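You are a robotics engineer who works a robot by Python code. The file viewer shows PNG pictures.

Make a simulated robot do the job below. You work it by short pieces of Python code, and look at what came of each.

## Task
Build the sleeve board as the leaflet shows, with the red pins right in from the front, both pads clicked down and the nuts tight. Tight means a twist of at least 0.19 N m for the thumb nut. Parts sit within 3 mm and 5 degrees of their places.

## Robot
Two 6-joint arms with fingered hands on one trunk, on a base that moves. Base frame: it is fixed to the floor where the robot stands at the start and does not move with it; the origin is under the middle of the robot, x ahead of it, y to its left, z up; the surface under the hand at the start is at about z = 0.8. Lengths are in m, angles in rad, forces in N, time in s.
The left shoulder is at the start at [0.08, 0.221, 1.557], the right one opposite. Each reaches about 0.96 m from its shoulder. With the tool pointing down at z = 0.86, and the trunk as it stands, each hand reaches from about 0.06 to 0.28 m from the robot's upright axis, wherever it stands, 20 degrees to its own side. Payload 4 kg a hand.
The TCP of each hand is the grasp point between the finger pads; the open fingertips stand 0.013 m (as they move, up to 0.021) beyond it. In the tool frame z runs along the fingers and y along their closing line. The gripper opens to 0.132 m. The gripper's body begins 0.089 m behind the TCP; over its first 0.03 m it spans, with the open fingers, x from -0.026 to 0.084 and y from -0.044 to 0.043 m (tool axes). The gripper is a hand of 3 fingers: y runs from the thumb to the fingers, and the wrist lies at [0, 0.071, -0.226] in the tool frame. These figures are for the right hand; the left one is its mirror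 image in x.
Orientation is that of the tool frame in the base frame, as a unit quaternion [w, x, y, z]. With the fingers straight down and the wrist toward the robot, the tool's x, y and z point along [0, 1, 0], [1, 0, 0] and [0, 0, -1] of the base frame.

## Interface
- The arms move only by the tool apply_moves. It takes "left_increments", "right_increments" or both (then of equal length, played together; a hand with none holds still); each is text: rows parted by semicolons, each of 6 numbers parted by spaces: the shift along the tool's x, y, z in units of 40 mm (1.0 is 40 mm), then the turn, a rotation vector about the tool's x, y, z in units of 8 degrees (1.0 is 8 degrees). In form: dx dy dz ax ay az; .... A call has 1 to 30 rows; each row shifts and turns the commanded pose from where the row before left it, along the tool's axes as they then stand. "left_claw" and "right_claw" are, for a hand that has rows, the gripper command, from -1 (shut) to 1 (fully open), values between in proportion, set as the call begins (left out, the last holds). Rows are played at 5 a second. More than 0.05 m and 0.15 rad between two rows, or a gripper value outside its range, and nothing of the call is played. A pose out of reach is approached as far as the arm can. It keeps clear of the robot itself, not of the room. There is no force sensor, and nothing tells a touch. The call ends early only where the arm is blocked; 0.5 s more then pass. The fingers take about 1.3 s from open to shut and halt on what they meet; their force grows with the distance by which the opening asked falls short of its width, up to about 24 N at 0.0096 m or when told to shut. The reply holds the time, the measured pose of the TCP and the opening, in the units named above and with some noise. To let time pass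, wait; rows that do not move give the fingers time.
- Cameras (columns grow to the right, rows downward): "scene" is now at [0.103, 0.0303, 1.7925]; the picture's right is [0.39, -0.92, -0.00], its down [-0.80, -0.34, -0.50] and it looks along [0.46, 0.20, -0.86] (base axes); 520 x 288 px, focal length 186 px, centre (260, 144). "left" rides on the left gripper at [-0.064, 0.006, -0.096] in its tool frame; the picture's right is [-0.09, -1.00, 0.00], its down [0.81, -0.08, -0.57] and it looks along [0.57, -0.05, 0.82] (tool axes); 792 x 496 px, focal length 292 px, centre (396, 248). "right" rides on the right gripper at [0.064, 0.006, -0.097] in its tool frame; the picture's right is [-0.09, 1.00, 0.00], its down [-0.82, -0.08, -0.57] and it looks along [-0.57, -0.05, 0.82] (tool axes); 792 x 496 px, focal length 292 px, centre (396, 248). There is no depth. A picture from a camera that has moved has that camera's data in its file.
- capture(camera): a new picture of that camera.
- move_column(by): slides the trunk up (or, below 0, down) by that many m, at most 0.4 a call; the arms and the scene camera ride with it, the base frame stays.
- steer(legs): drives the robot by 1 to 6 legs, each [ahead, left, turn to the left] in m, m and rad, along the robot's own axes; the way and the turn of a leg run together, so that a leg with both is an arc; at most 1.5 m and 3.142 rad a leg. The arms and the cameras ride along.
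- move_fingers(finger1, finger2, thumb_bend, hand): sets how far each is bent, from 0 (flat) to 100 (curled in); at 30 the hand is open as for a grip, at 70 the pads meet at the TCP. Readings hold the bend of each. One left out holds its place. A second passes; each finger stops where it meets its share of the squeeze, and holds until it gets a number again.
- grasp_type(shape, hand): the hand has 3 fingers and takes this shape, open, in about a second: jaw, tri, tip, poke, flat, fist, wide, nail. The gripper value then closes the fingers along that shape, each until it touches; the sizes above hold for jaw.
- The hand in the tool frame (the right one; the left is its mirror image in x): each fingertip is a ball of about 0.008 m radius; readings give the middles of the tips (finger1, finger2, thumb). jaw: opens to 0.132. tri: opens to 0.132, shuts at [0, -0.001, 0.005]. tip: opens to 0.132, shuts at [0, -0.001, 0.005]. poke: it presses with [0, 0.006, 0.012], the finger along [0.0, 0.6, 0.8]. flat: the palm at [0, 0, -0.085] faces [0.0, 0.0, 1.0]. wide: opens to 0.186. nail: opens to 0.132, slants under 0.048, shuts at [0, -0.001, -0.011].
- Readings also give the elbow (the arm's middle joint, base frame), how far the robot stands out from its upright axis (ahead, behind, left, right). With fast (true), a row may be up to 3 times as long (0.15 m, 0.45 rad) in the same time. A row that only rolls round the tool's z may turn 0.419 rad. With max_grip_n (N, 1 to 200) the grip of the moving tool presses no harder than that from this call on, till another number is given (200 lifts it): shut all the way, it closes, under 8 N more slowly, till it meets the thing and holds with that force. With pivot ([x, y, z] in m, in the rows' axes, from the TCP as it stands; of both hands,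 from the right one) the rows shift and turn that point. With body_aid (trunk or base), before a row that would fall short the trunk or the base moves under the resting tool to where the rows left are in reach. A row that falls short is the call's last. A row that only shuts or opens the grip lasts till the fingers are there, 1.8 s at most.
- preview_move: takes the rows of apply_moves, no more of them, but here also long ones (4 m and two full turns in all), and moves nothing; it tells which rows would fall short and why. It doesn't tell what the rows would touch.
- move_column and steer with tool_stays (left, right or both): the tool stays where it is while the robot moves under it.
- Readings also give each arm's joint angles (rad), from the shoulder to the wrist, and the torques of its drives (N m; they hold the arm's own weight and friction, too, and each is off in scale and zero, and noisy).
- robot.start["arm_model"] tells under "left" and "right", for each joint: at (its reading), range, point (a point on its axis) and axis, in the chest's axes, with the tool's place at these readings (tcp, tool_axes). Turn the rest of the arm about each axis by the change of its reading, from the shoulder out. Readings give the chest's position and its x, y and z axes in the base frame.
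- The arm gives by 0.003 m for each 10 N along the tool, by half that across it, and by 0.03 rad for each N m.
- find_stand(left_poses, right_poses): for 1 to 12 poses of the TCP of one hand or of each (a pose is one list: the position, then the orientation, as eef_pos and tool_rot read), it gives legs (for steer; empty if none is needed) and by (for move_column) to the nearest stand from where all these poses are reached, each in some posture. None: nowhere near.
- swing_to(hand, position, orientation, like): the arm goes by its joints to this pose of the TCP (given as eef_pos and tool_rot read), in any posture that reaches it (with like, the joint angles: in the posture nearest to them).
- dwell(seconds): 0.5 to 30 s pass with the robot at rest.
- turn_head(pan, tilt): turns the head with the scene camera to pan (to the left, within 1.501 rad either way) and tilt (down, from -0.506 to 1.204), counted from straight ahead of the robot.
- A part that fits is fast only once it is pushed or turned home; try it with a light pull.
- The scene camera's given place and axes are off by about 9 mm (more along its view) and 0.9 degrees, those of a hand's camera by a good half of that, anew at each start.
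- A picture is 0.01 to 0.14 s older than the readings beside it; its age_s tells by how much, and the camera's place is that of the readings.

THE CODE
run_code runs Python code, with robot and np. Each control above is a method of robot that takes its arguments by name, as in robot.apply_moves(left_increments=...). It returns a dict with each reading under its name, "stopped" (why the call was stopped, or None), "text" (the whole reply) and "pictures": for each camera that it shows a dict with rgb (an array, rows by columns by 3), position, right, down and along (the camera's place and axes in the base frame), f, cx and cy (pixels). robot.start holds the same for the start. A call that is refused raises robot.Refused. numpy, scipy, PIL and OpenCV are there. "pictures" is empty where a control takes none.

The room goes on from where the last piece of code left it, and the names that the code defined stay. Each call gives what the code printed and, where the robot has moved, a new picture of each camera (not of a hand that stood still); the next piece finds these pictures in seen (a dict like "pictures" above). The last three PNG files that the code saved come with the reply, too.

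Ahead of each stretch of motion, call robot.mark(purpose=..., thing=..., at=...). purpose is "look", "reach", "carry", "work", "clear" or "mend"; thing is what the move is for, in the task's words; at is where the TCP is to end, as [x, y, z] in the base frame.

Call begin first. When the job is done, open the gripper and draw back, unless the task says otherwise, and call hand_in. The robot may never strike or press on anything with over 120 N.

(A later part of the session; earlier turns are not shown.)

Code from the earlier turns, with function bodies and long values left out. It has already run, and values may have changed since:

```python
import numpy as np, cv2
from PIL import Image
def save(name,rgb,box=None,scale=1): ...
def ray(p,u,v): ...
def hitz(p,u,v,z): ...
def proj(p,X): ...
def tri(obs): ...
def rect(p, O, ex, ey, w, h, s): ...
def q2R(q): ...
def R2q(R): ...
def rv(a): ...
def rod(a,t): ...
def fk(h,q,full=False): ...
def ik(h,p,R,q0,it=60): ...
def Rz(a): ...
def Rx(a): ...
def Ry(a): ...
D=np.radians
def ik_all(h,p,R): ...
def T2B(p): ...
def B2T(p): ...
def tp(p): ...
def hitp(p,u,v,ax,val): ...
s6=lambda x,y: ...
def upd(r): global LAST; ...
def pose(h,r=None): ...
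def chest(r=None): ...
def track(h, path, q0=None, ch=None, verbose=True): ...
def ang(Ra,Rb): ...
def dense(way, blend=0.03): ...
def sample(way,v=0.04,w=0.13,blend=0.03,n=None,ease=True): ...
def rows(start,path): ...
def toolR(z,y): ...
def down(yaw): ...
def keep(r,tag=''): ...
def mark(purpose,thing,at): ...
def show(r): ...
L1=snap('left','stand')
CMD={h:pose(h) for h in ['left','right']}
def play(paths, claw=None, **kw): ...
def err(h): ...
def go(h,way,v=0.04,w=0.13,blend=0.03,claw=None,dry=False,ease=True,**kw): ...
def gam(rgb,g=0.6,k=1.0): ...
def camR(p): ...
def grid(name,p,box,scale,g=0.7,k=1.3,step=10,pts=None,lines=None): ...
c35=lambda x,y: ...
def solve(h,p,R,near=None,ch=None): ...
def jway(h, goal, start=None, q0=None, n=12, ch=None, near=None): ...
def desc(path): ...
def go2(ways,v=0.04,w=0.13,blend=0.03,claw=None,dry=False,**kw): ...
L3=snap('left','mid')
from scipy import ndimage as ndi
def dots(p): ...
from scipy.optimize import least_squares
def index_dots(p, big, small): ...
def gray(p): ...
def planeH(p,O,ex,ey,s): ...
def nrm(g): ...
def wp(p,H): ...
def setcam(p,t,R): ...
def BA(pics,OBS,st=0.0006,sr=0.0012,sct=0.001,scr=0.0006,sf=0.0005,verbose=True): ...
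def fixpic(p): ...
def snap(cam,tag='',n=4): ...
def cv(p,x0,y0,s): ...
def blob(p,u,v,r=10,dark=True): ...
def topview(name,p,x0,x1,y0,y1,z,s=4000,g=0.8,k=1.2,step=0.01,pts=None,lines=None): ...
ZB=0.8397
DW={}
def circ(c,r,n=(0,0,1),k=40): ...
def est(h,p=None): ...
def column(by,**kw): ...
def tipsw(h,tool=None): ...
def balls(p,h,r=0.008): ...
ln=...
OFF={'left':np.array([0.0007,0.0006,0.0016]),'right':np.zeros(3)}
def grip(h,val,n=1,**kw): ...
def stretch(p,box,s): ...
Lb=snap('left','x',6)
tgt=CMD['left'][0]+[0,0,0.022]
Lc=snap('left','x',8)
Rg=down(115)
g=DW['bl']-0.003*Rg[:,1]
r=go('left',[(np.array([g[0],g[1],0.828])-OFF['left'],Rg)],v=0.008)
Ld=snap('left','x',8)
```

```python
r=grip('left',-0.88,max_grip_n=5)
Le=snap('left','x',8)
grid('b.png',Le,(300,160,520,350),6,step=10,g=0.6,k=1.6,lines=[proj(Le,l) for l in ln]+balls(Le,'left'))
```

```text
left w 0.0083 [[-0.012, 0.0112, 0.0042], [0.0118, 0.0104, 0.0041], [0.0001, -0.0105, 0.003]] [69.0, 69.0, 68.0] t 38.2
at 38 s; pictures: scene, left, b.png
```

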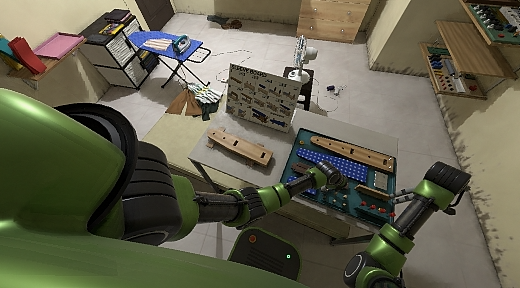

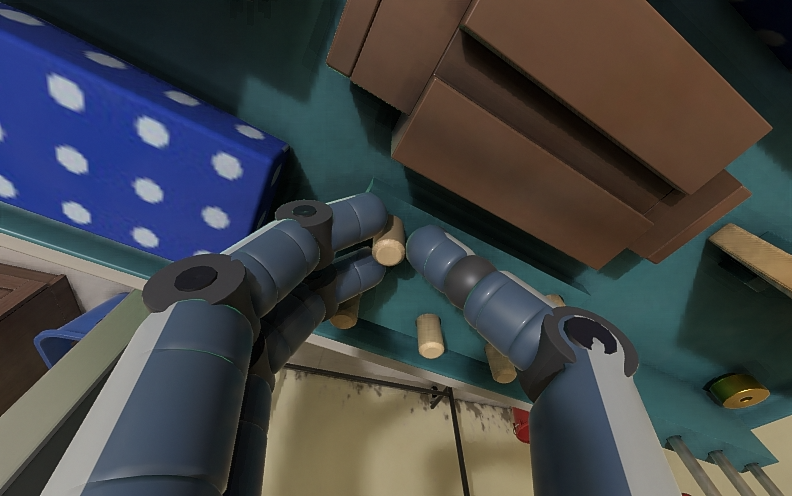

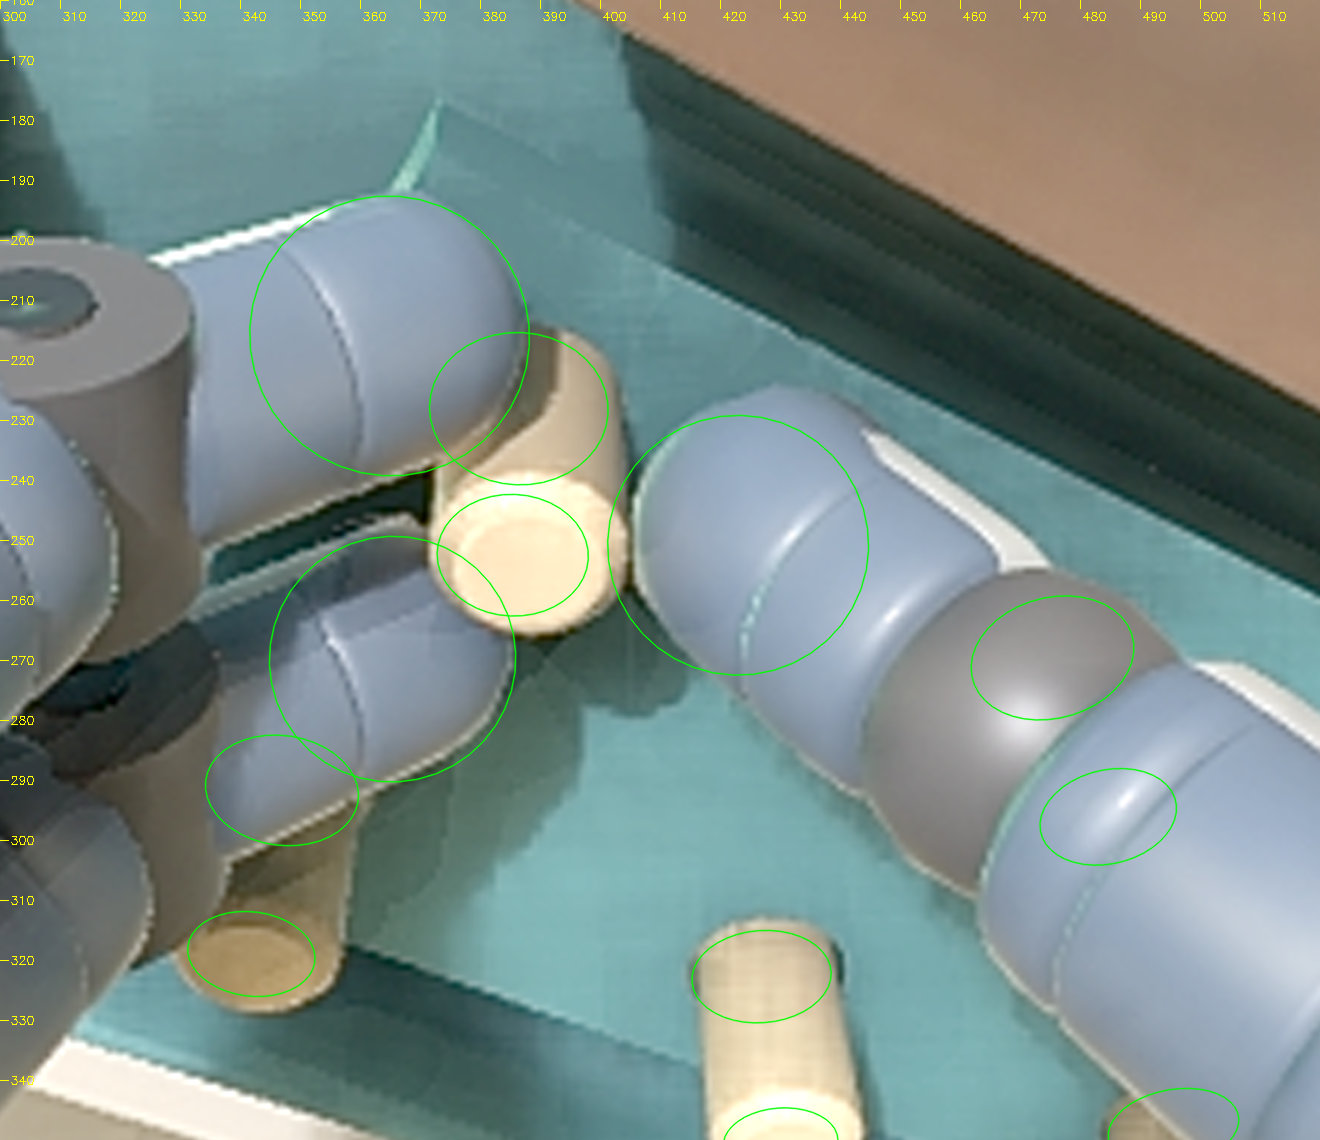

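```python
def cl(w): return 2*w/0.132-1
r=grip('left',cl(0.003),max_grip_n=5)
Le=snap('left','x',8)
im1=grid(None,Le,(340,190,450,300),7,step=10,g=0.6,k=1.6,lines=[proj(Le,l) for l in ln]+balls(Le,'left'))
Image.fromarray(im1).save('a.png')
```

```text
left w 0.0061 [[-0.0123, 0.0084, 0.004], [0.012, 0.0097, 0.0044], [0.0002, -0.0093, 0.0029]] [70.0, 70.0, 69.0] t 39.2
at 39 s; pictures: scene, a.png
```

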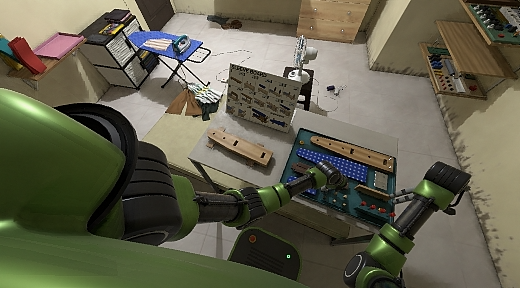

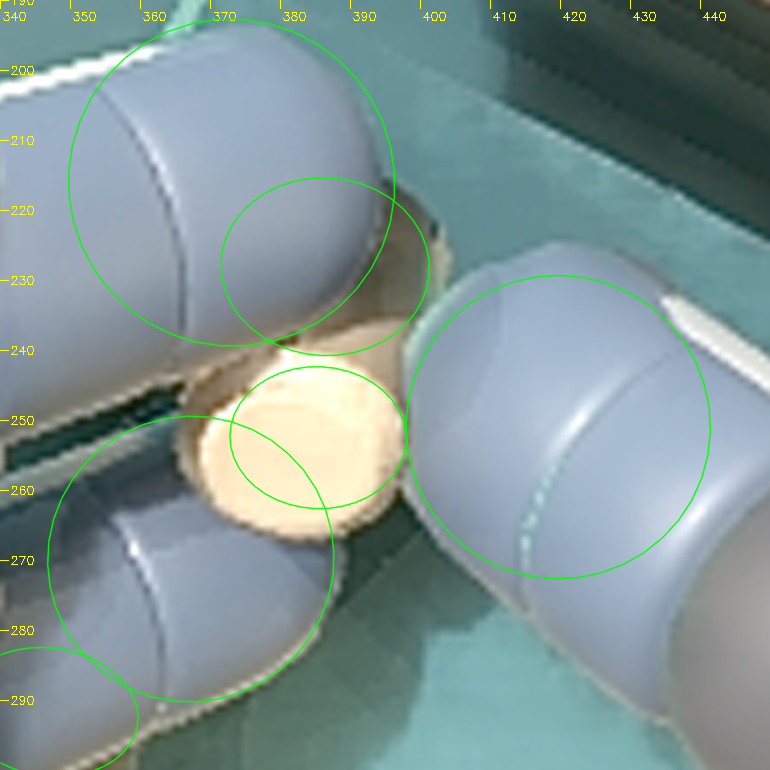

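```python
mark('carry','dowel',[0.649,0.67,0.875])
r=go('left',[(CMD['left'][0]+[0,0,0.014],Rg),(CMD['left'][0]+[0,0.005,0.05],Rg)],v=0.01,blend=0.005);print(r['left_fingertips'])
Lf=snap('left','x',8)
def tl(p,X): # tool coords -> world
    t,R=p['tool'];return t+np.asarray(X)@R.T
def cyl(p,a,b,r):
    a=np.array(a,float);b=np.array(b,float);n=(b-a)/np.linalg.norm(b-a);out=[circ(a,r,n),circ(b,r,n)]
    v=p['position']-a;v-=n*(v@n);dd=np.linalg.norm(v);v/=dd;s=np.cross(n,v)
    for sg in (1,-1):
        o=r*(v*r/dd+sg*s*np.sqrt(1-(r/dd)**2));out.append(np.array([a+o,b+o]))
    return [proj(p,l) for l in out]
grid('a.png',Lf,(350,195,420,280),14,step=5,g=0.6,k=1.6,lines=cyl(Lf,tl(Lf,[0.0003,0.0042,0.001]),tl(Lf,[0.0003,0.0042,0.0225]),0.006))
```

```text
left n 7 unreach 0 min margin 0.42 max jump 0.04 end [-0.68  0.25  0.    1.33  0.35 -0.96  2.58]
left at [0.5925 0.069  0.8782] meas-cmd mm [-2.  -0.9  1.2] deg [-0.01  0.11  0.13] w 0.0057 q [-0.695, 0.25, 0.0, 1.34, 0.342, -0.967, 2.597]
[[-0.0129, 0.0069, 0.0038], [0.012, 0.0097, 0.0044], [-0.0002, -0.0083, 0.0024]]
at 41 s; pictures: scene, left, a.png
```

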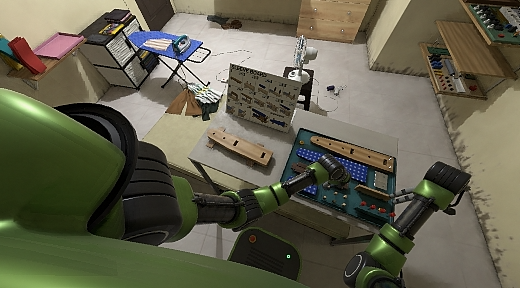

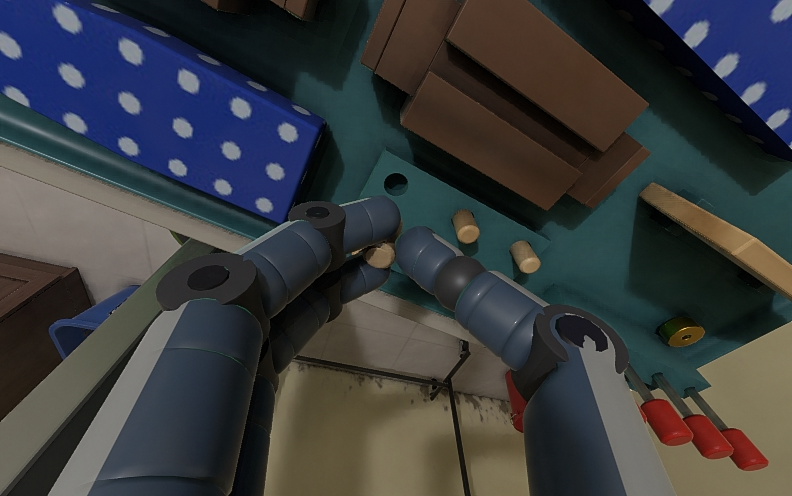

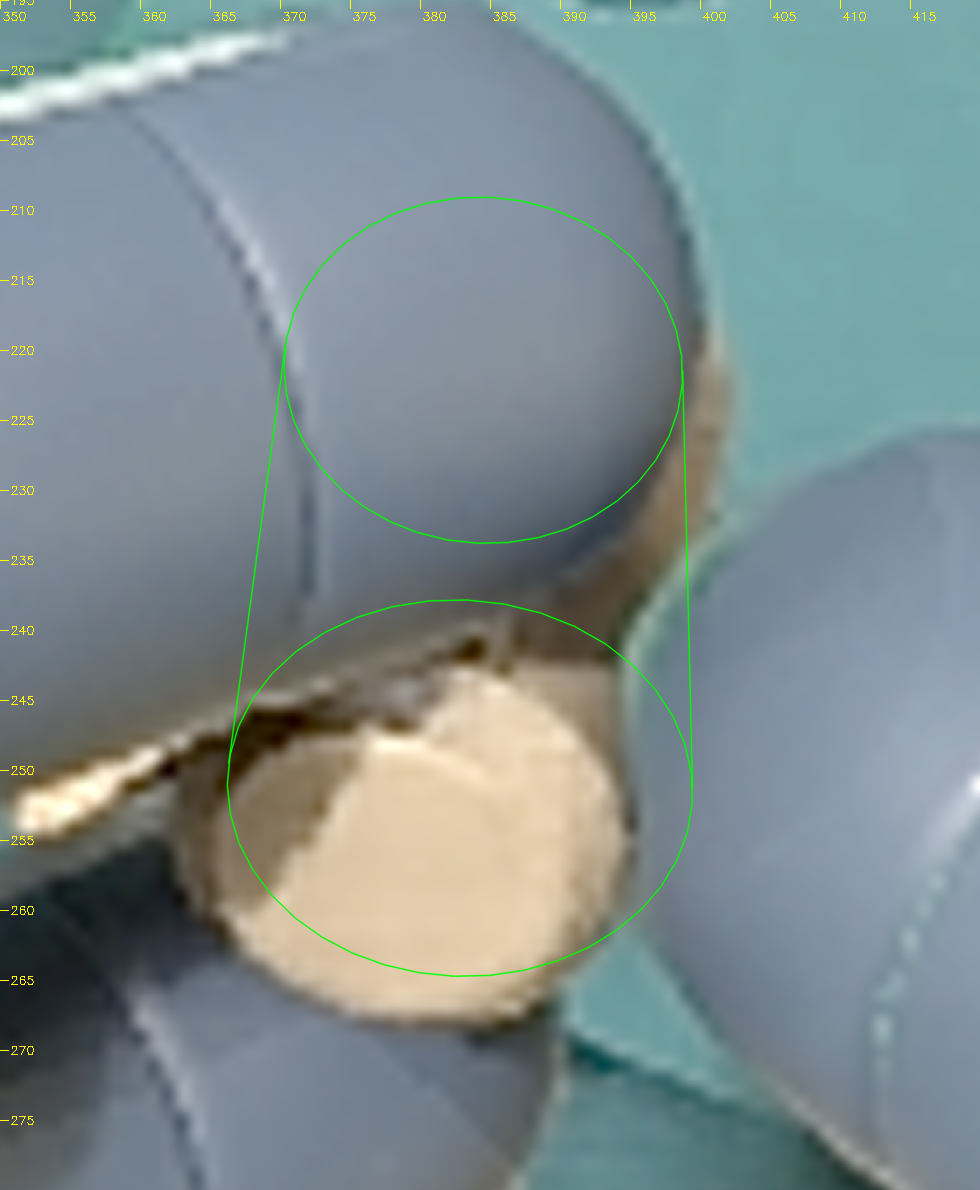

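```python
H2_=np.array([0.6532,0.7401,ZB]);H1_=np.array([0.6494,0.6699,ZB])
Rp=down(140)
tgt=H2_-0.003*Rp[:,1]+[0,0,0.066]
mark('carry','dowel',H2_+[0,0,0.014])
r=go('left',[(np.array([0.60,0.16,0.925]),down(118)),(np.array([0.645,0.62,0.925]),down(137)),(tgt,Rp)],v=0.045,blend=0.05);print(r['left_fingertips'])
Lg=snap('left','above hole2',8)
grid('a.png',Lg,(350,195,420,280),14,step=5,g=0.6,k=1.6,lines=cyl(Lg,tl(Lg,[0.0003,0.0042,0.001]),tl(Lg,[0.0003,0.0042,0.0225]),0.006))
```

```text
left n 17 unreach 0 min margin 0.43 max jump 0.13 end [ 0.71  0.43  0.    1.14  0.7  -1.47  1.7 ]
left at [0.6578 0.7384 0.9058] meas-cmd mm [2.3 0.3 0.1] deg [-0.22 -0.07 -0.08] w 0.0057 q [0.716, 0.419, 0.0, 1.176, 0.695, -1.489, 1.707]
[[-0.0129, 0.0069, 0.0038], [0.012, 0.0097, 0.0044], [-0.0002, -0.0083, 0.0024]]
at 46 s; pictures: scene, left, a.png
```

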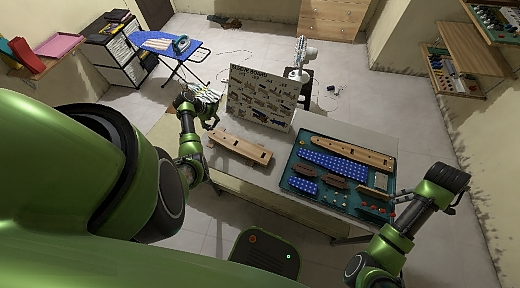

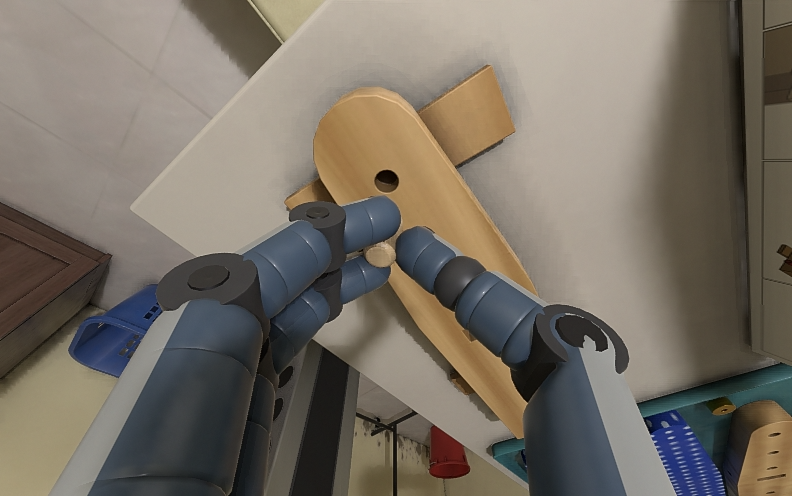

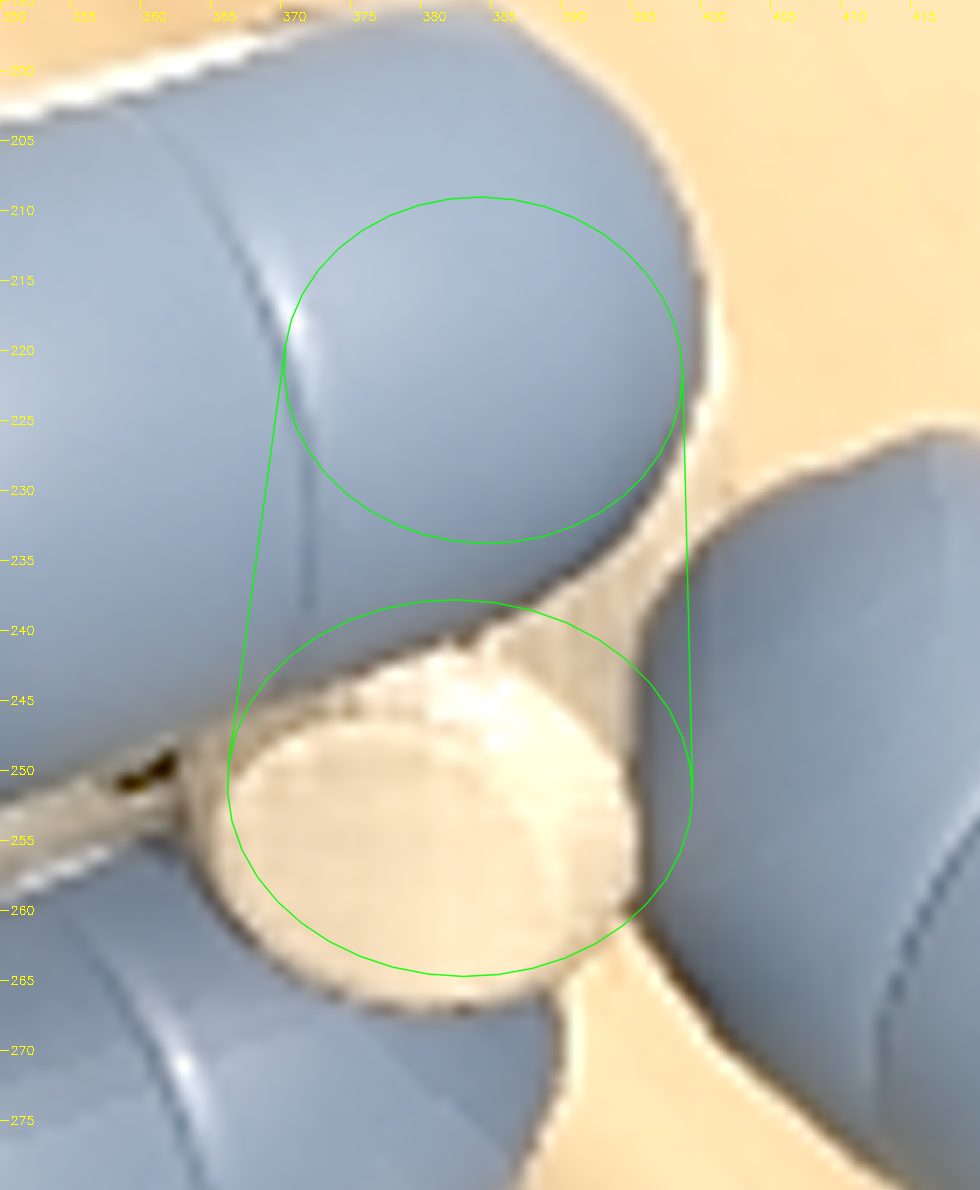

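```python
u,v,a=blob(Lg,386,181,18);print(u,v,a,hitz(Lg,u,v,ZB),Lg['tool'][0])
c=hitz(Lg,u,v,ZB)
grid('a.png',Lg,(365,160,410,205),20,step=5,g=0.5,k=1.6,lines=[proj(Lg,circ(c,0.0065)),proj(Lg,circ(c-[0,0,0.012],0.0065))])
topview('b.png',Lg,0.60,0.73,0.64,0.80,ZB,s=8000)
```

```text
386.57736660626637 179.96345636226096 385.1151761517615 [0.6544 0.741  0.8397] [0.6575 0.7381 0.9059]
at 46 s; pictures: a.png, b.png
```

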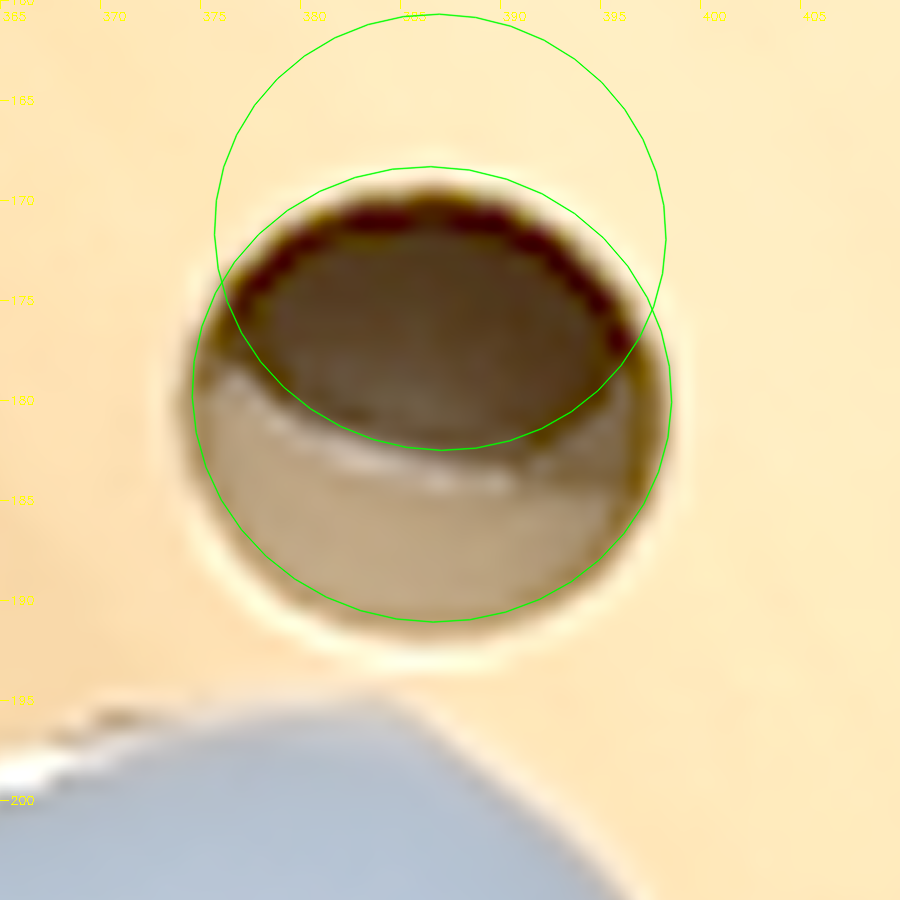

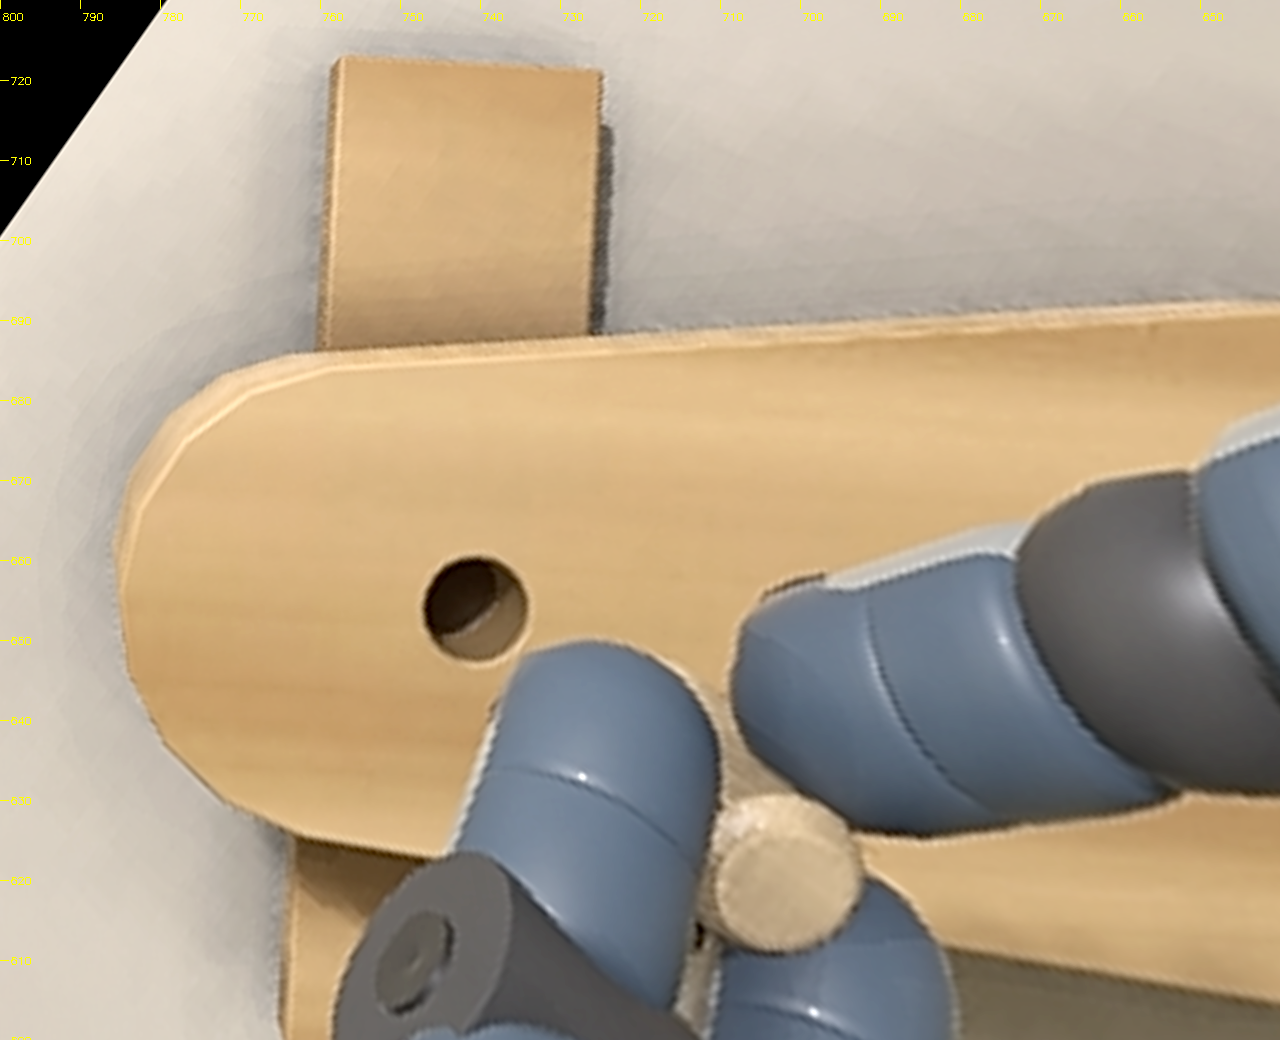

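```python
def seg_samples(a,b,ds=0.002,trim=0.001):
    a=np.array(a,float);b=np.array(b,float);L=np.linalg.norm(b-a)
    if L<=2*trim: return []
    t=(b-a)/L;n=max(1,int((L-2*trim)/ds))
    return [(a+t*(trim+(L-2*trim)*(i+.5)/n),t) for i in range(n)]
def prism_edges(poly,z0,z1,cam,crease=False,ds=0.002):
    # poly ccw seen from +z, local coords; cam local
    out=[]
    for a,b in zip(poly,list(poly[1:])+[poly[0]]):
        t=np.subtract(b,a);n=np.array([t[1],-t[0]]);vis=n@(cam[:2]-np.array(a))>0
        if vis: out+=seg_samples([*a,z0],[*b,z0],ds)
        if not vis or crease: out+=seg_samples([*a,z1],[*b,z1],ds)
    return out
def loop_edges(pts,ds=0.001,trim=0.0):
    out=[]
    for a,b in zip(pts[:-1],pts[1:]): out+=seg_samples(a,b,ds,trim)
    return out
def rectp(x0,x1,y0,y1): return [(x0,y0),(x1,y0),(x1,y1),(x0,y1)]
def loop(poly,z): return [(*a,z) for a in poly]+[(*poly[0],z)]
def board_poly(y0,yt,yn,w,rn,k=8):
    return [(-w,y0),(w,y0),(w,yt)]+[(rn*np.cos(t),yn+rn*np.sin(t)) for t in np.linspace(0,np.pi,k+1)]+[(-w,yt)]
BP=dict(y0=-0.040,yt=0.20,yn=0.33,w=0.045,rn=0.03,f1=0.030,f2=0.065,f3=0.285,f4=0.320,fw=0.075)
def base_edges(cam,P=BP,holes=True,mort=True,crease=False):
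    e=prism_edges(board_poly(P['y0'],P['yt'],P['yn'],P['w'],P['rn']),-0.03,0,cam,crease)
    for a,b in ((P['f1'],P['f2']),(P['f3'],P['f4'])):
        for s in prism_edges(rectp(-P['fw'],P['fw'],a,b),-0.04,-0.03,cam):
            # hidden by the board?
            q=s[0];t=(0-q[2])/(cam[2]-q[2]);x=q[0]+(cam[0]-q[0])*t
            if abs(q[0])>0.048 and (abs(x)>0.048 and np.sign(x)==np.sign(q[0])): e.append(s)
    if mort:
        for y in (0,0.17): e+=loop_edges(loop(rectp(-0.0176,0.0176,y-0.0086,y+0.0086),0),0.001,0.001)
    if holes:
        for y in (0.245,0.315): e+=loop_edges(circ([0,y,0],0.0065,k=32),0.001)
    return e
def fingermask(p,grow=3):
    im=cv2.GaussianBlur(p['rgb'].astype(np.float32),(0,0),1.0);s=im.sum(2)+1
    m=((im[...,2]-im[...,0])/s>0.02)&(im[...,2]>=im[...,1])&(im[...,2]<im[...,0]*2.3+5)
    m|=(np.abs(im[...,2]-im[...,0])/s<0.018)&(s<330)
    m[:165]=False
    return ndi.binary_dilation(ndi.binary_opening(m,iterations=2),iterations=grow)
def find_edges(p,X,T,rng=4,mask=None,thr=4.0):
    im=p.get('_sm')
    if im is None: im=p['_sm']=cv2.GaussianBlur(p['rgb'].astype(np.float32),(0,0),0.7)
    uv=proj(p,X);tv=proj(p,X+T*1e-4)-uv;tv/=np.linalg.norm(tv,axis=1)[:,None]+1e-12;nv=np.c_[tv[:,1],-tv[:,0]]
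    s=np.arange(-rng-1,rng+1.01,0.25);prof=0
    for k in (-1,0,1):
        g=(uv[:,None]+s[None,:,None]*nv[:,None]+k*tv[:,None]).astype(np.float32)
        prof=prof+cv2.remap(im,g[...,0],g[...,1],cv2.INTER_LINEAR)/3
    gr=np.linalg.norm(prof[:,8:]-prof[:,:-8],axis=2)/2;ss=s[4:-4]
    j=(gr*np.exp(-0.5*(ss/(rng*1.2))**2)).argmax(1);i=np.arange(len(j));pk=gr[i,j]
    w=np.clip(gr-0.6*pk[:,None],0,None)*(np.abs(ss[None]-ss[j][:,None])<=1.5);off=(w*ss).sum(1)/(w.sum(1)+1e-9)
    H,W=im.shape[:2];ok=(pk>thr)&(j>0)&(j<len(ss)-1)&(uv[:,0]>rng+2)&(uv[:,0]<W-rng-3)&(uv[:,1]>rng+2)&(uv[:,1]<H-rng-3)&((X-p['position'])@p['along']>0.03)
    if mask is not None:
        ui=np.clip(uv.round().astype(int),0,[W-1,H-1]);ok&=~mask[ui[:,1],ui[:,0]]
    return uv+off[:,None]*nv,nv,ok
def fit_pose(pics,edges,t0,R0,free=(0,1,2,5),prior=(0.003,0.003,0.003,0.03,0.03,0.03),rngs=(5,3,2,2),masks=None,maxd=1,thr=4.0,quiet=False):
    t0=np.array(t0,float);x=np.zeros(6);free=list(free);prior=np.array(prior)
    masks=masks or [fingermask(p) for p in pics]
    def tr(x): return t0+x[:3],rv(x[3:])@R0
    for rng in rngs:
        t,R=tr(x);dat=[]
        for p,m in zip(pics,masks):
            e=edges(R.T@(p['position']-t));Xl=np.array([a for a,b in e]);Tl=np.array([b for a,b in e])
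            X=t+Xl@R.T;q,nv,ok=find_edges(p,X,Tl@R.T,rng,m,thr);ok&=np.linalg.norm(X-p['position'],axis=1)<maxd
            dat.append((p,Xl[ok],q[ok],nv[ok]))
        def res(y):
            xx=x.copy();xx[free]=y;t,R=tr(xx)
            return np.r_[np.concatenate([((proj(p,t+Xl@R.T)-q)*nv).sum(1) for p,Xl,q,nv in dat]),y/prior[free]]
        s=least_squares(res,x[free],loss='cauchy',f_scale=max(0.4,rng/4),x_scale=0.001);x[free]=s.x
    t,R=tr(x);r=s.fun[:-len(free)]
    sd=np.sqrt(np.diag(np.linalg.inv(s.jac.T@s.jac)))
    if not quiet: print('fit d mm',(x[:3]*1e3).round(2),'deg',np.degrees(x[3:]).round(2),'n',len(r),'inl',(np.abs(r)<0.7).sum(),'med',np.median(np.abs(r)).round(2),'sd',(sd*1e3).round(2))
    global FITD;FITD=[(p,t+Xl@R.T,q) for p,Xl,q,nv in dat]
    return t,R
def showfit(name,k=0,box=None,scale=None,g=0.8,kk=1.2,lines=None):
    p,X,q=FITD[k];uv=proj(p,X)
    if box is None: box=(max(0,uv[:,0].min()-15),max(0,uv[:,1].min()-15),min(792,uv[:,0].max()+15),min(496,uv[:,1].max()+15))
    box=[int(round(b)) for b in box]
    scale=scale or min(1400/(box[2]-box[0]),1100/(box[3]-box[1]))
    im=grid(None,p,box,scale,step=20,g=g,k=kk,lines=lines)
    for a,b in zip(uv,q):
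        e=np.linalg.norm(a-b);cv2.circle(im,tuple(((a-box[:2])*scale*16).round().astype(int).tolist()),20,(0,200,0) if e<0.8 else (255,0,0),-1,cv2.LINE_AA,4)
    if name: Image.fromarray(im).save(name)
    return im
BASE=(np.array([0.6363,0.4254,ZB]),Rz(-D(3.07)))
for p,n in ((L1,'a.png'),(L3,None),(Lg,'b.png')):
    t,R=fit_pose([p],base_edges,*BASE,maxd=0.45);print(t,t+R@[0,0.315,0]);showfit(n)
```

```text
fit d mm [-0.1   0.31 -0.47] deg [0.   0.   0.03] n 709 inl 575 med 0.23 sd [0.08 0.08 0.16 0.49]
[0.6362 0.4257 0.8392] [0.6529 0.7403 0.8392]
fit d mm [-0.47  0.02 -1.5 ] deg [0.   0.   0.07] n 364 inl 359 med 0.08 sd [0.12 0.1  0.42 1.05]
[0.6358 0.4254 0.8382] [0.6523 0.74   0.8382]
fit d mm [-0.23  0.55 -0.57] deg [ 0.    0.   -0.13] n 376 inl 345 med 0.13 sd [0.19 0.12 0.22 0.67]
[0.6361 0.426  0.8391] [0.6536 0.7405 0.8391]
at 46 s; pictures: a.png, b.png
```

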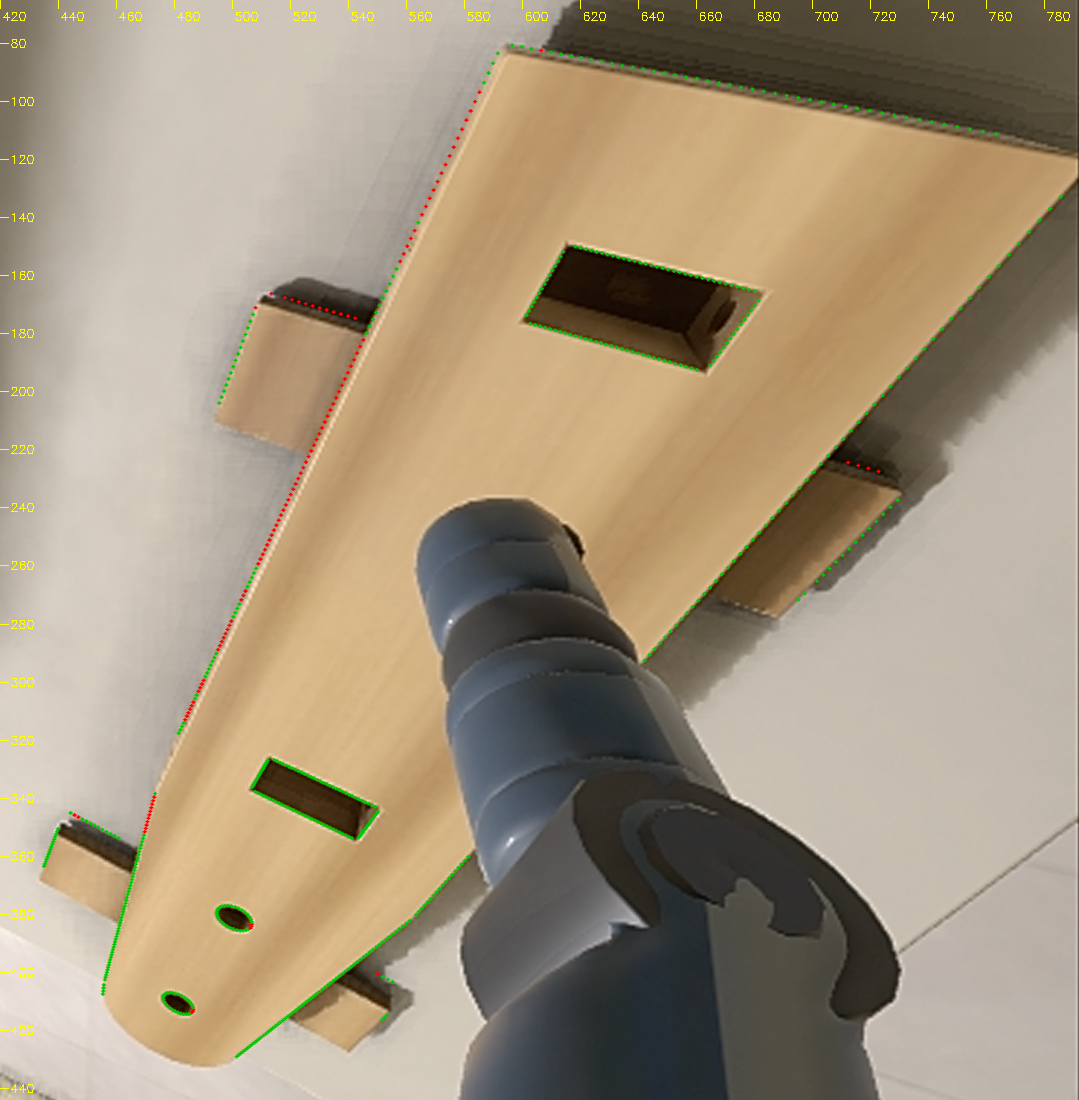

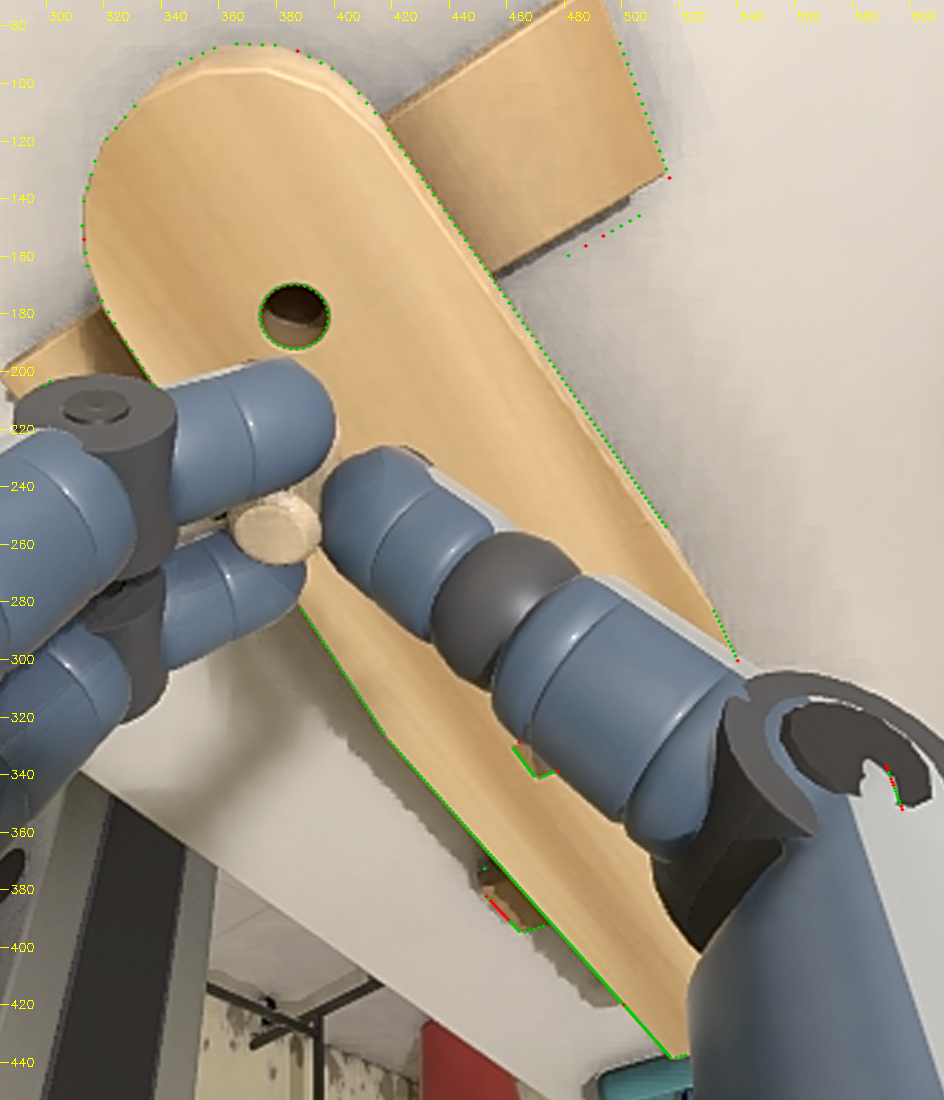

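```python
BP.update(f2=0.07,f3=0.29,f4=0.33)
def align(R,a_t,target,frac=1.0):
    a=R@(np.array(a_t)/np.linalg.norm(a_t));c=np.cross(a,target);s=np.linalg.norm(c)
    return R if s<1e-9 else rv(c/s*np.arctan2(s,a@target)*frac)@R
def seebase(p,free=(0,1,2,5),**kw):
    t,R=fit_pose([p],lambda c:base_edges(c,**kw),*BASE,free=free,maxd=0.45,prior=(0.003,0.003,0.0006,1,1,0.01));return t,R
def moveto(h,p,pt_t,target,R,**kw):
    # bring tool point pt_t to target (as measured in picture p), using the offset seen in p
    off=p['tool'][0]-CMD[h][0];Roff=p['tool'][1]@CMD[h][1].T
    return (np.array(target)-R@np.array(pt_t)-off,Roff.T@R)
t,R=seebase(Lg);hole=t+R@[0,0.315,0];print(hole)
b_t=np.array([0.0003,0.0027,0.0235]);Ri=align(Rp,[-0.037,-0.13,0.99],np.array([0,0,-1.]),0.85)
w=moveto('left',Lg,b_t,hole+[0,0,0.004],Ri)
mark('carry','dowel',w[0])
r=go('left',[w],v=0.012,w=0.05);print(r['left_joint torques'])
Lh=snap('left','pre hole2',8);t,R=seebase(Lh);hole=t+R@[0,0.315,0];print('dowel-hole mm',(tl(Lh,b_t)-hole)*1e3)
showfit('a.png',lines=[proj(Lh,circ(hole,0.0065))])
```

```text
fit d mm [-0.27  0.47 -0.61] deg [ 0.    0.   -0.13] n 405 inl 348 med 0.16 sd [0.2  0.13 0.22 0.69]
[0.6536 0.7404 0.8391]
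left n 5 unreach 0 min margin 0.55 max jump 0.06 end [ 0.66  0.48  0.    0.97  0.59 -1.37  1.7 ]
left at [0.656  0.737  0.8663] meas-cmd mm [-0.3 -0.8  0.4] deg [-0.04  0.08 -0.16] w 0.0057 q [0.667, 0.469, 0.0, 0.998, 0.59, -1.393, 1.7]
[-0.97, 19.06, -1.51, 6.68, 0.15, -0.04, 0.04]
fit d mm [-0.71  0.16 -0.44] deg [0.   0.   0.04] n 406 inl 348 med 0.19 sd [0.17 0.15 0.11 0.62]
dowel-hole mm [-0.7402 -0.3393  3.9979]
at 47 s; pictures: scene, left, a.png
```

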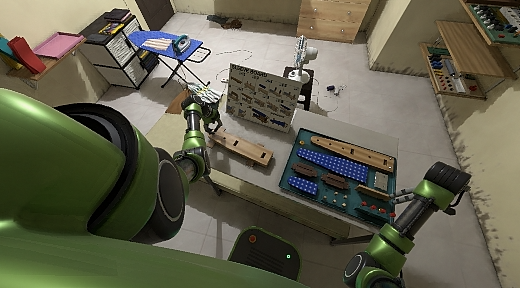

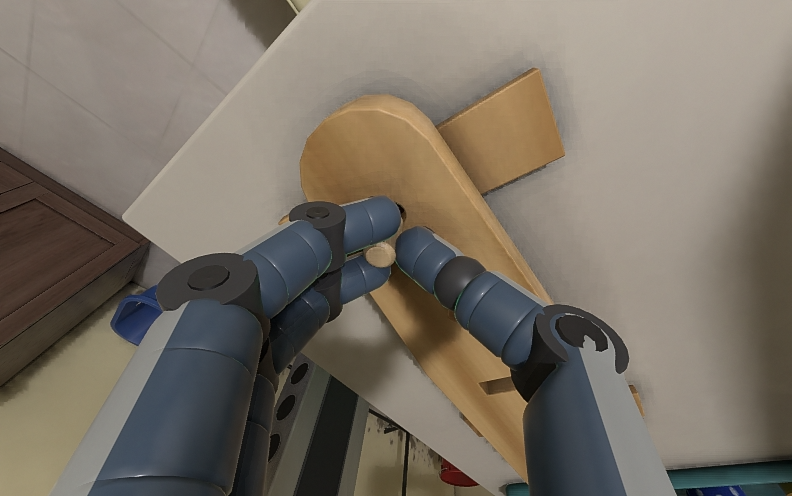

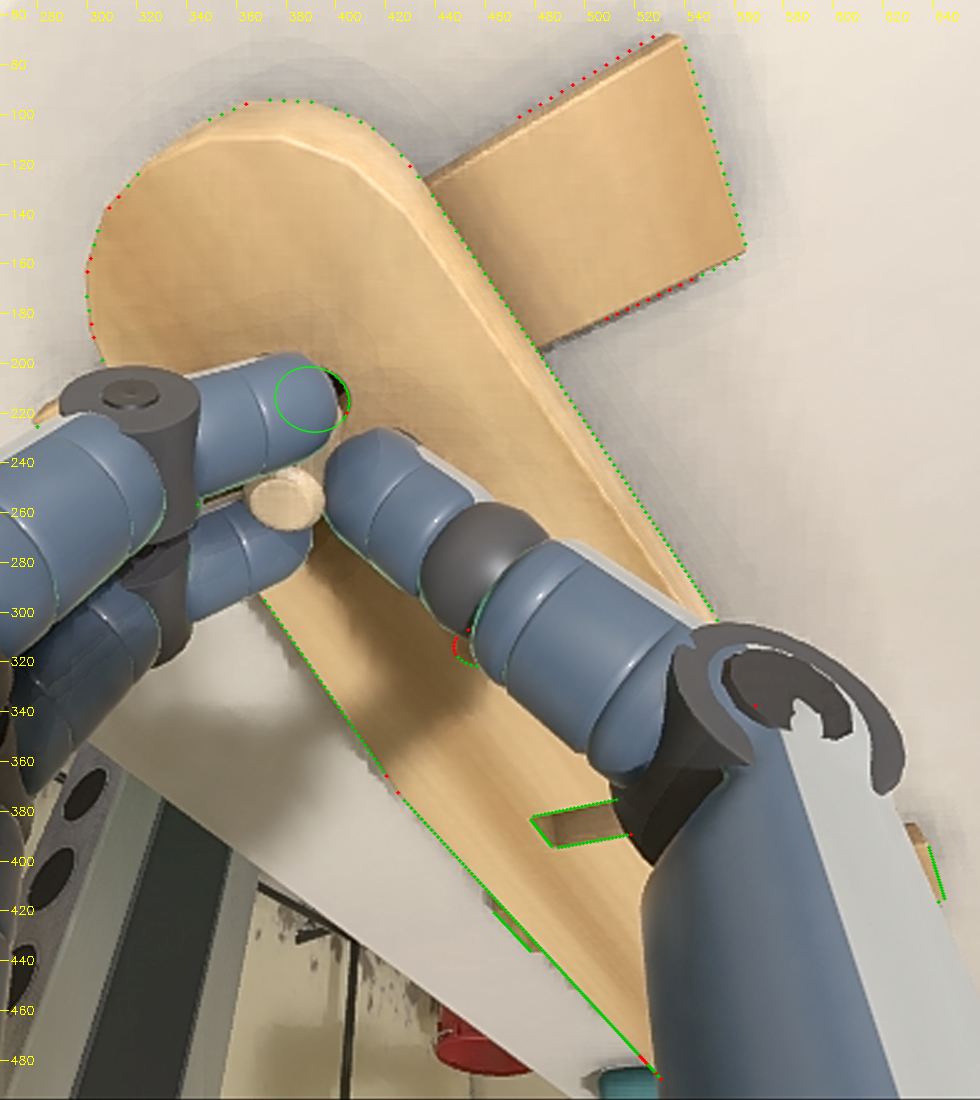

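```python
w1=moveto('left',Lh,b_t,hole+[0,0,0.0015],Ri);w2=moveto('left',Lh,b_t,hole+[0,0,-0.006],Ri)
mark('carry','dowel',w2[0])
r=go('left',[w1,w2],v=0.003,blend=0.001);print(r['left_joint torques'],r['left_fingertips'])
Li=snap('left','in hole2',8);t,R=seebase(Li);hole=t+R@[0,0.315,0];print('dowel-hole mm',(tl(Li,b_t)-hole)*1e3)
Image.fromarray(np.hstack([grid(None,p,(350,190,430,285),9,step=10,g=0.6,k=1.3) for p in (Lh,Li)])).save('a.png')
```

```text
left n 5 unreach 0 min margin 0.64 max jump 0.04 end [ 0.66  0.5   0.    0.91  0.6  -1.34  1.67]
left at [0.6572 0.7374 0.8562] meas-cmd mm [ 0.1 -0.9  0.3] deg [ 0.14  0.07 -0.13] w 0.0054 q [0.665, 0.482, 0.0, 0.949, 0.593, -1.36, 1.681]
[-0.82, 19.87, -1.55, 6.3, 0.32, -0.03, 0.0] [[-0.0129, 0.0069, 0.0038], [0.012, 0.0097, 0.0044], [-0.0002, -0.0083, 0.0024]]
fit d mm [-1.1   0.28 -0.69] deg [ 0.    0.   -0.05] n 394 inl 344 med 0.19 sd [0.15 0.17 0.1  0.56]
dowel-hole mm [ 0.454  -0.2221 -5.9562]
at 49 s; pictures: scene, left, a.png
```

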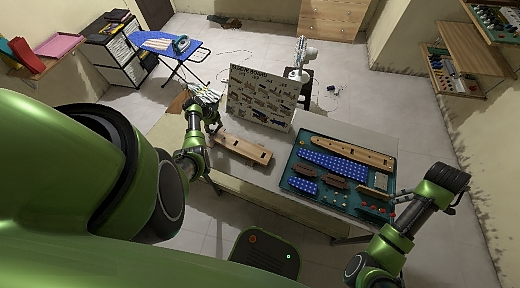

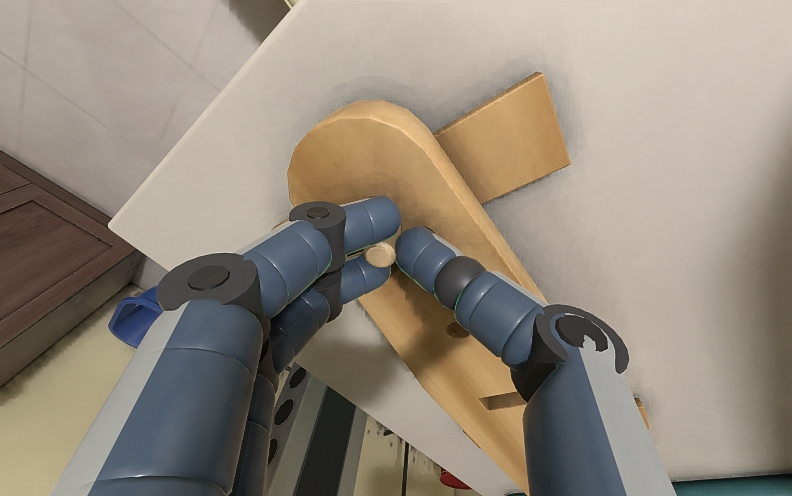

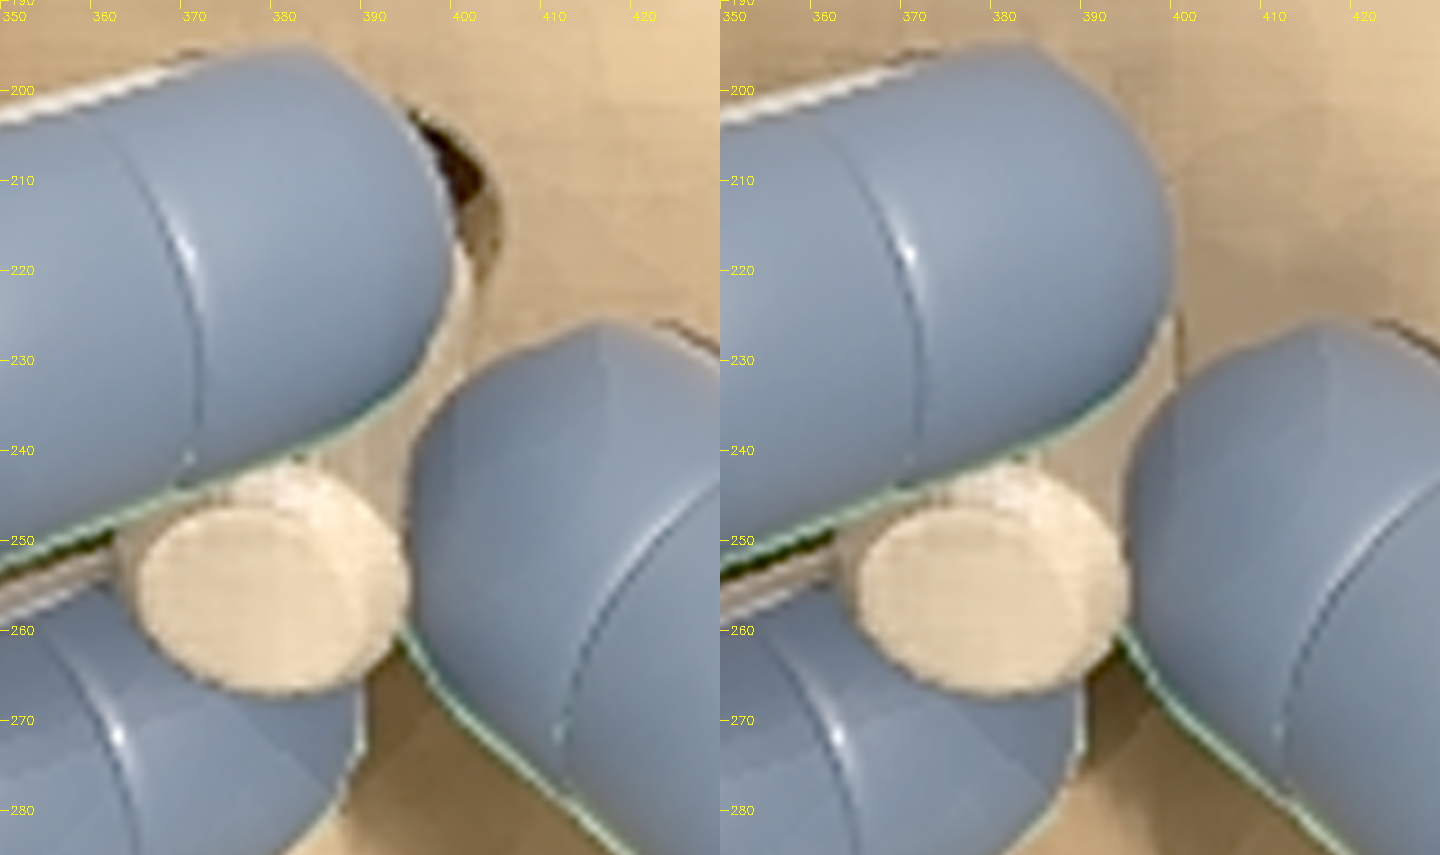

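```python
w2=(CMD['left'][0]+[-0.0003,0.0002,-0.0068],CMD['left'][1])
mark('work','dowel',w2[0])
r=go('left',[w2],v=0.003);print(r['left_joint torques'],r['left_fingertips'])
Lj=snap('left','in hole2',8);t,R=seebase(Lj);hole=t+R@[0,0.315,0];print('dowel-hole mm',(tl(Lj,b_t)-hole)*1e3,'tips over board',tipsw('left',Lj['tool'])[:,2]-hole[2])
Image.fromarray(np.hstack([grid(None,p,(350,190,430,285),9,step=10,g=0.6,k=1.3) for p in (Li,Lj)])).save('a.png')
```

```text
left n 4 unreach 0 min margin 0.67 max jump 0.04 end [ 0.66  0.51  0.    0.88  0.6  -1.32  1.66]
left at [0.6578 0.7358 0.8533] meas-cmd mm [ 1.  -2.6  4.2] deg [ 0.24 -0.26 -0.31] w 0.0058 q [0.667, 0.487, 0.0, 0.929, 0.597, -1.346, 1.669]
[0.49, 16.92, -1.58, 4.45, -0.43, 0.28, -0.13] [[-0.0129, 0.0069, 0.0038], [0.012, 0.0097, 0.0044], [0.0006, -0.0073, 0.0018]]
fit d mm [-0.61 -0.85 -0.  ] deg [ 0.    0.   -0.07] n 383 inl 319 med 0.21 sd [0.16 0.17 0.1  0.61]
dowel-hole mm [ 0.3163 -0.5583 -9.41  ] tips over board [0.0103 0.0106 0.0111]
at 50 s; pictures: scene, a.png
```

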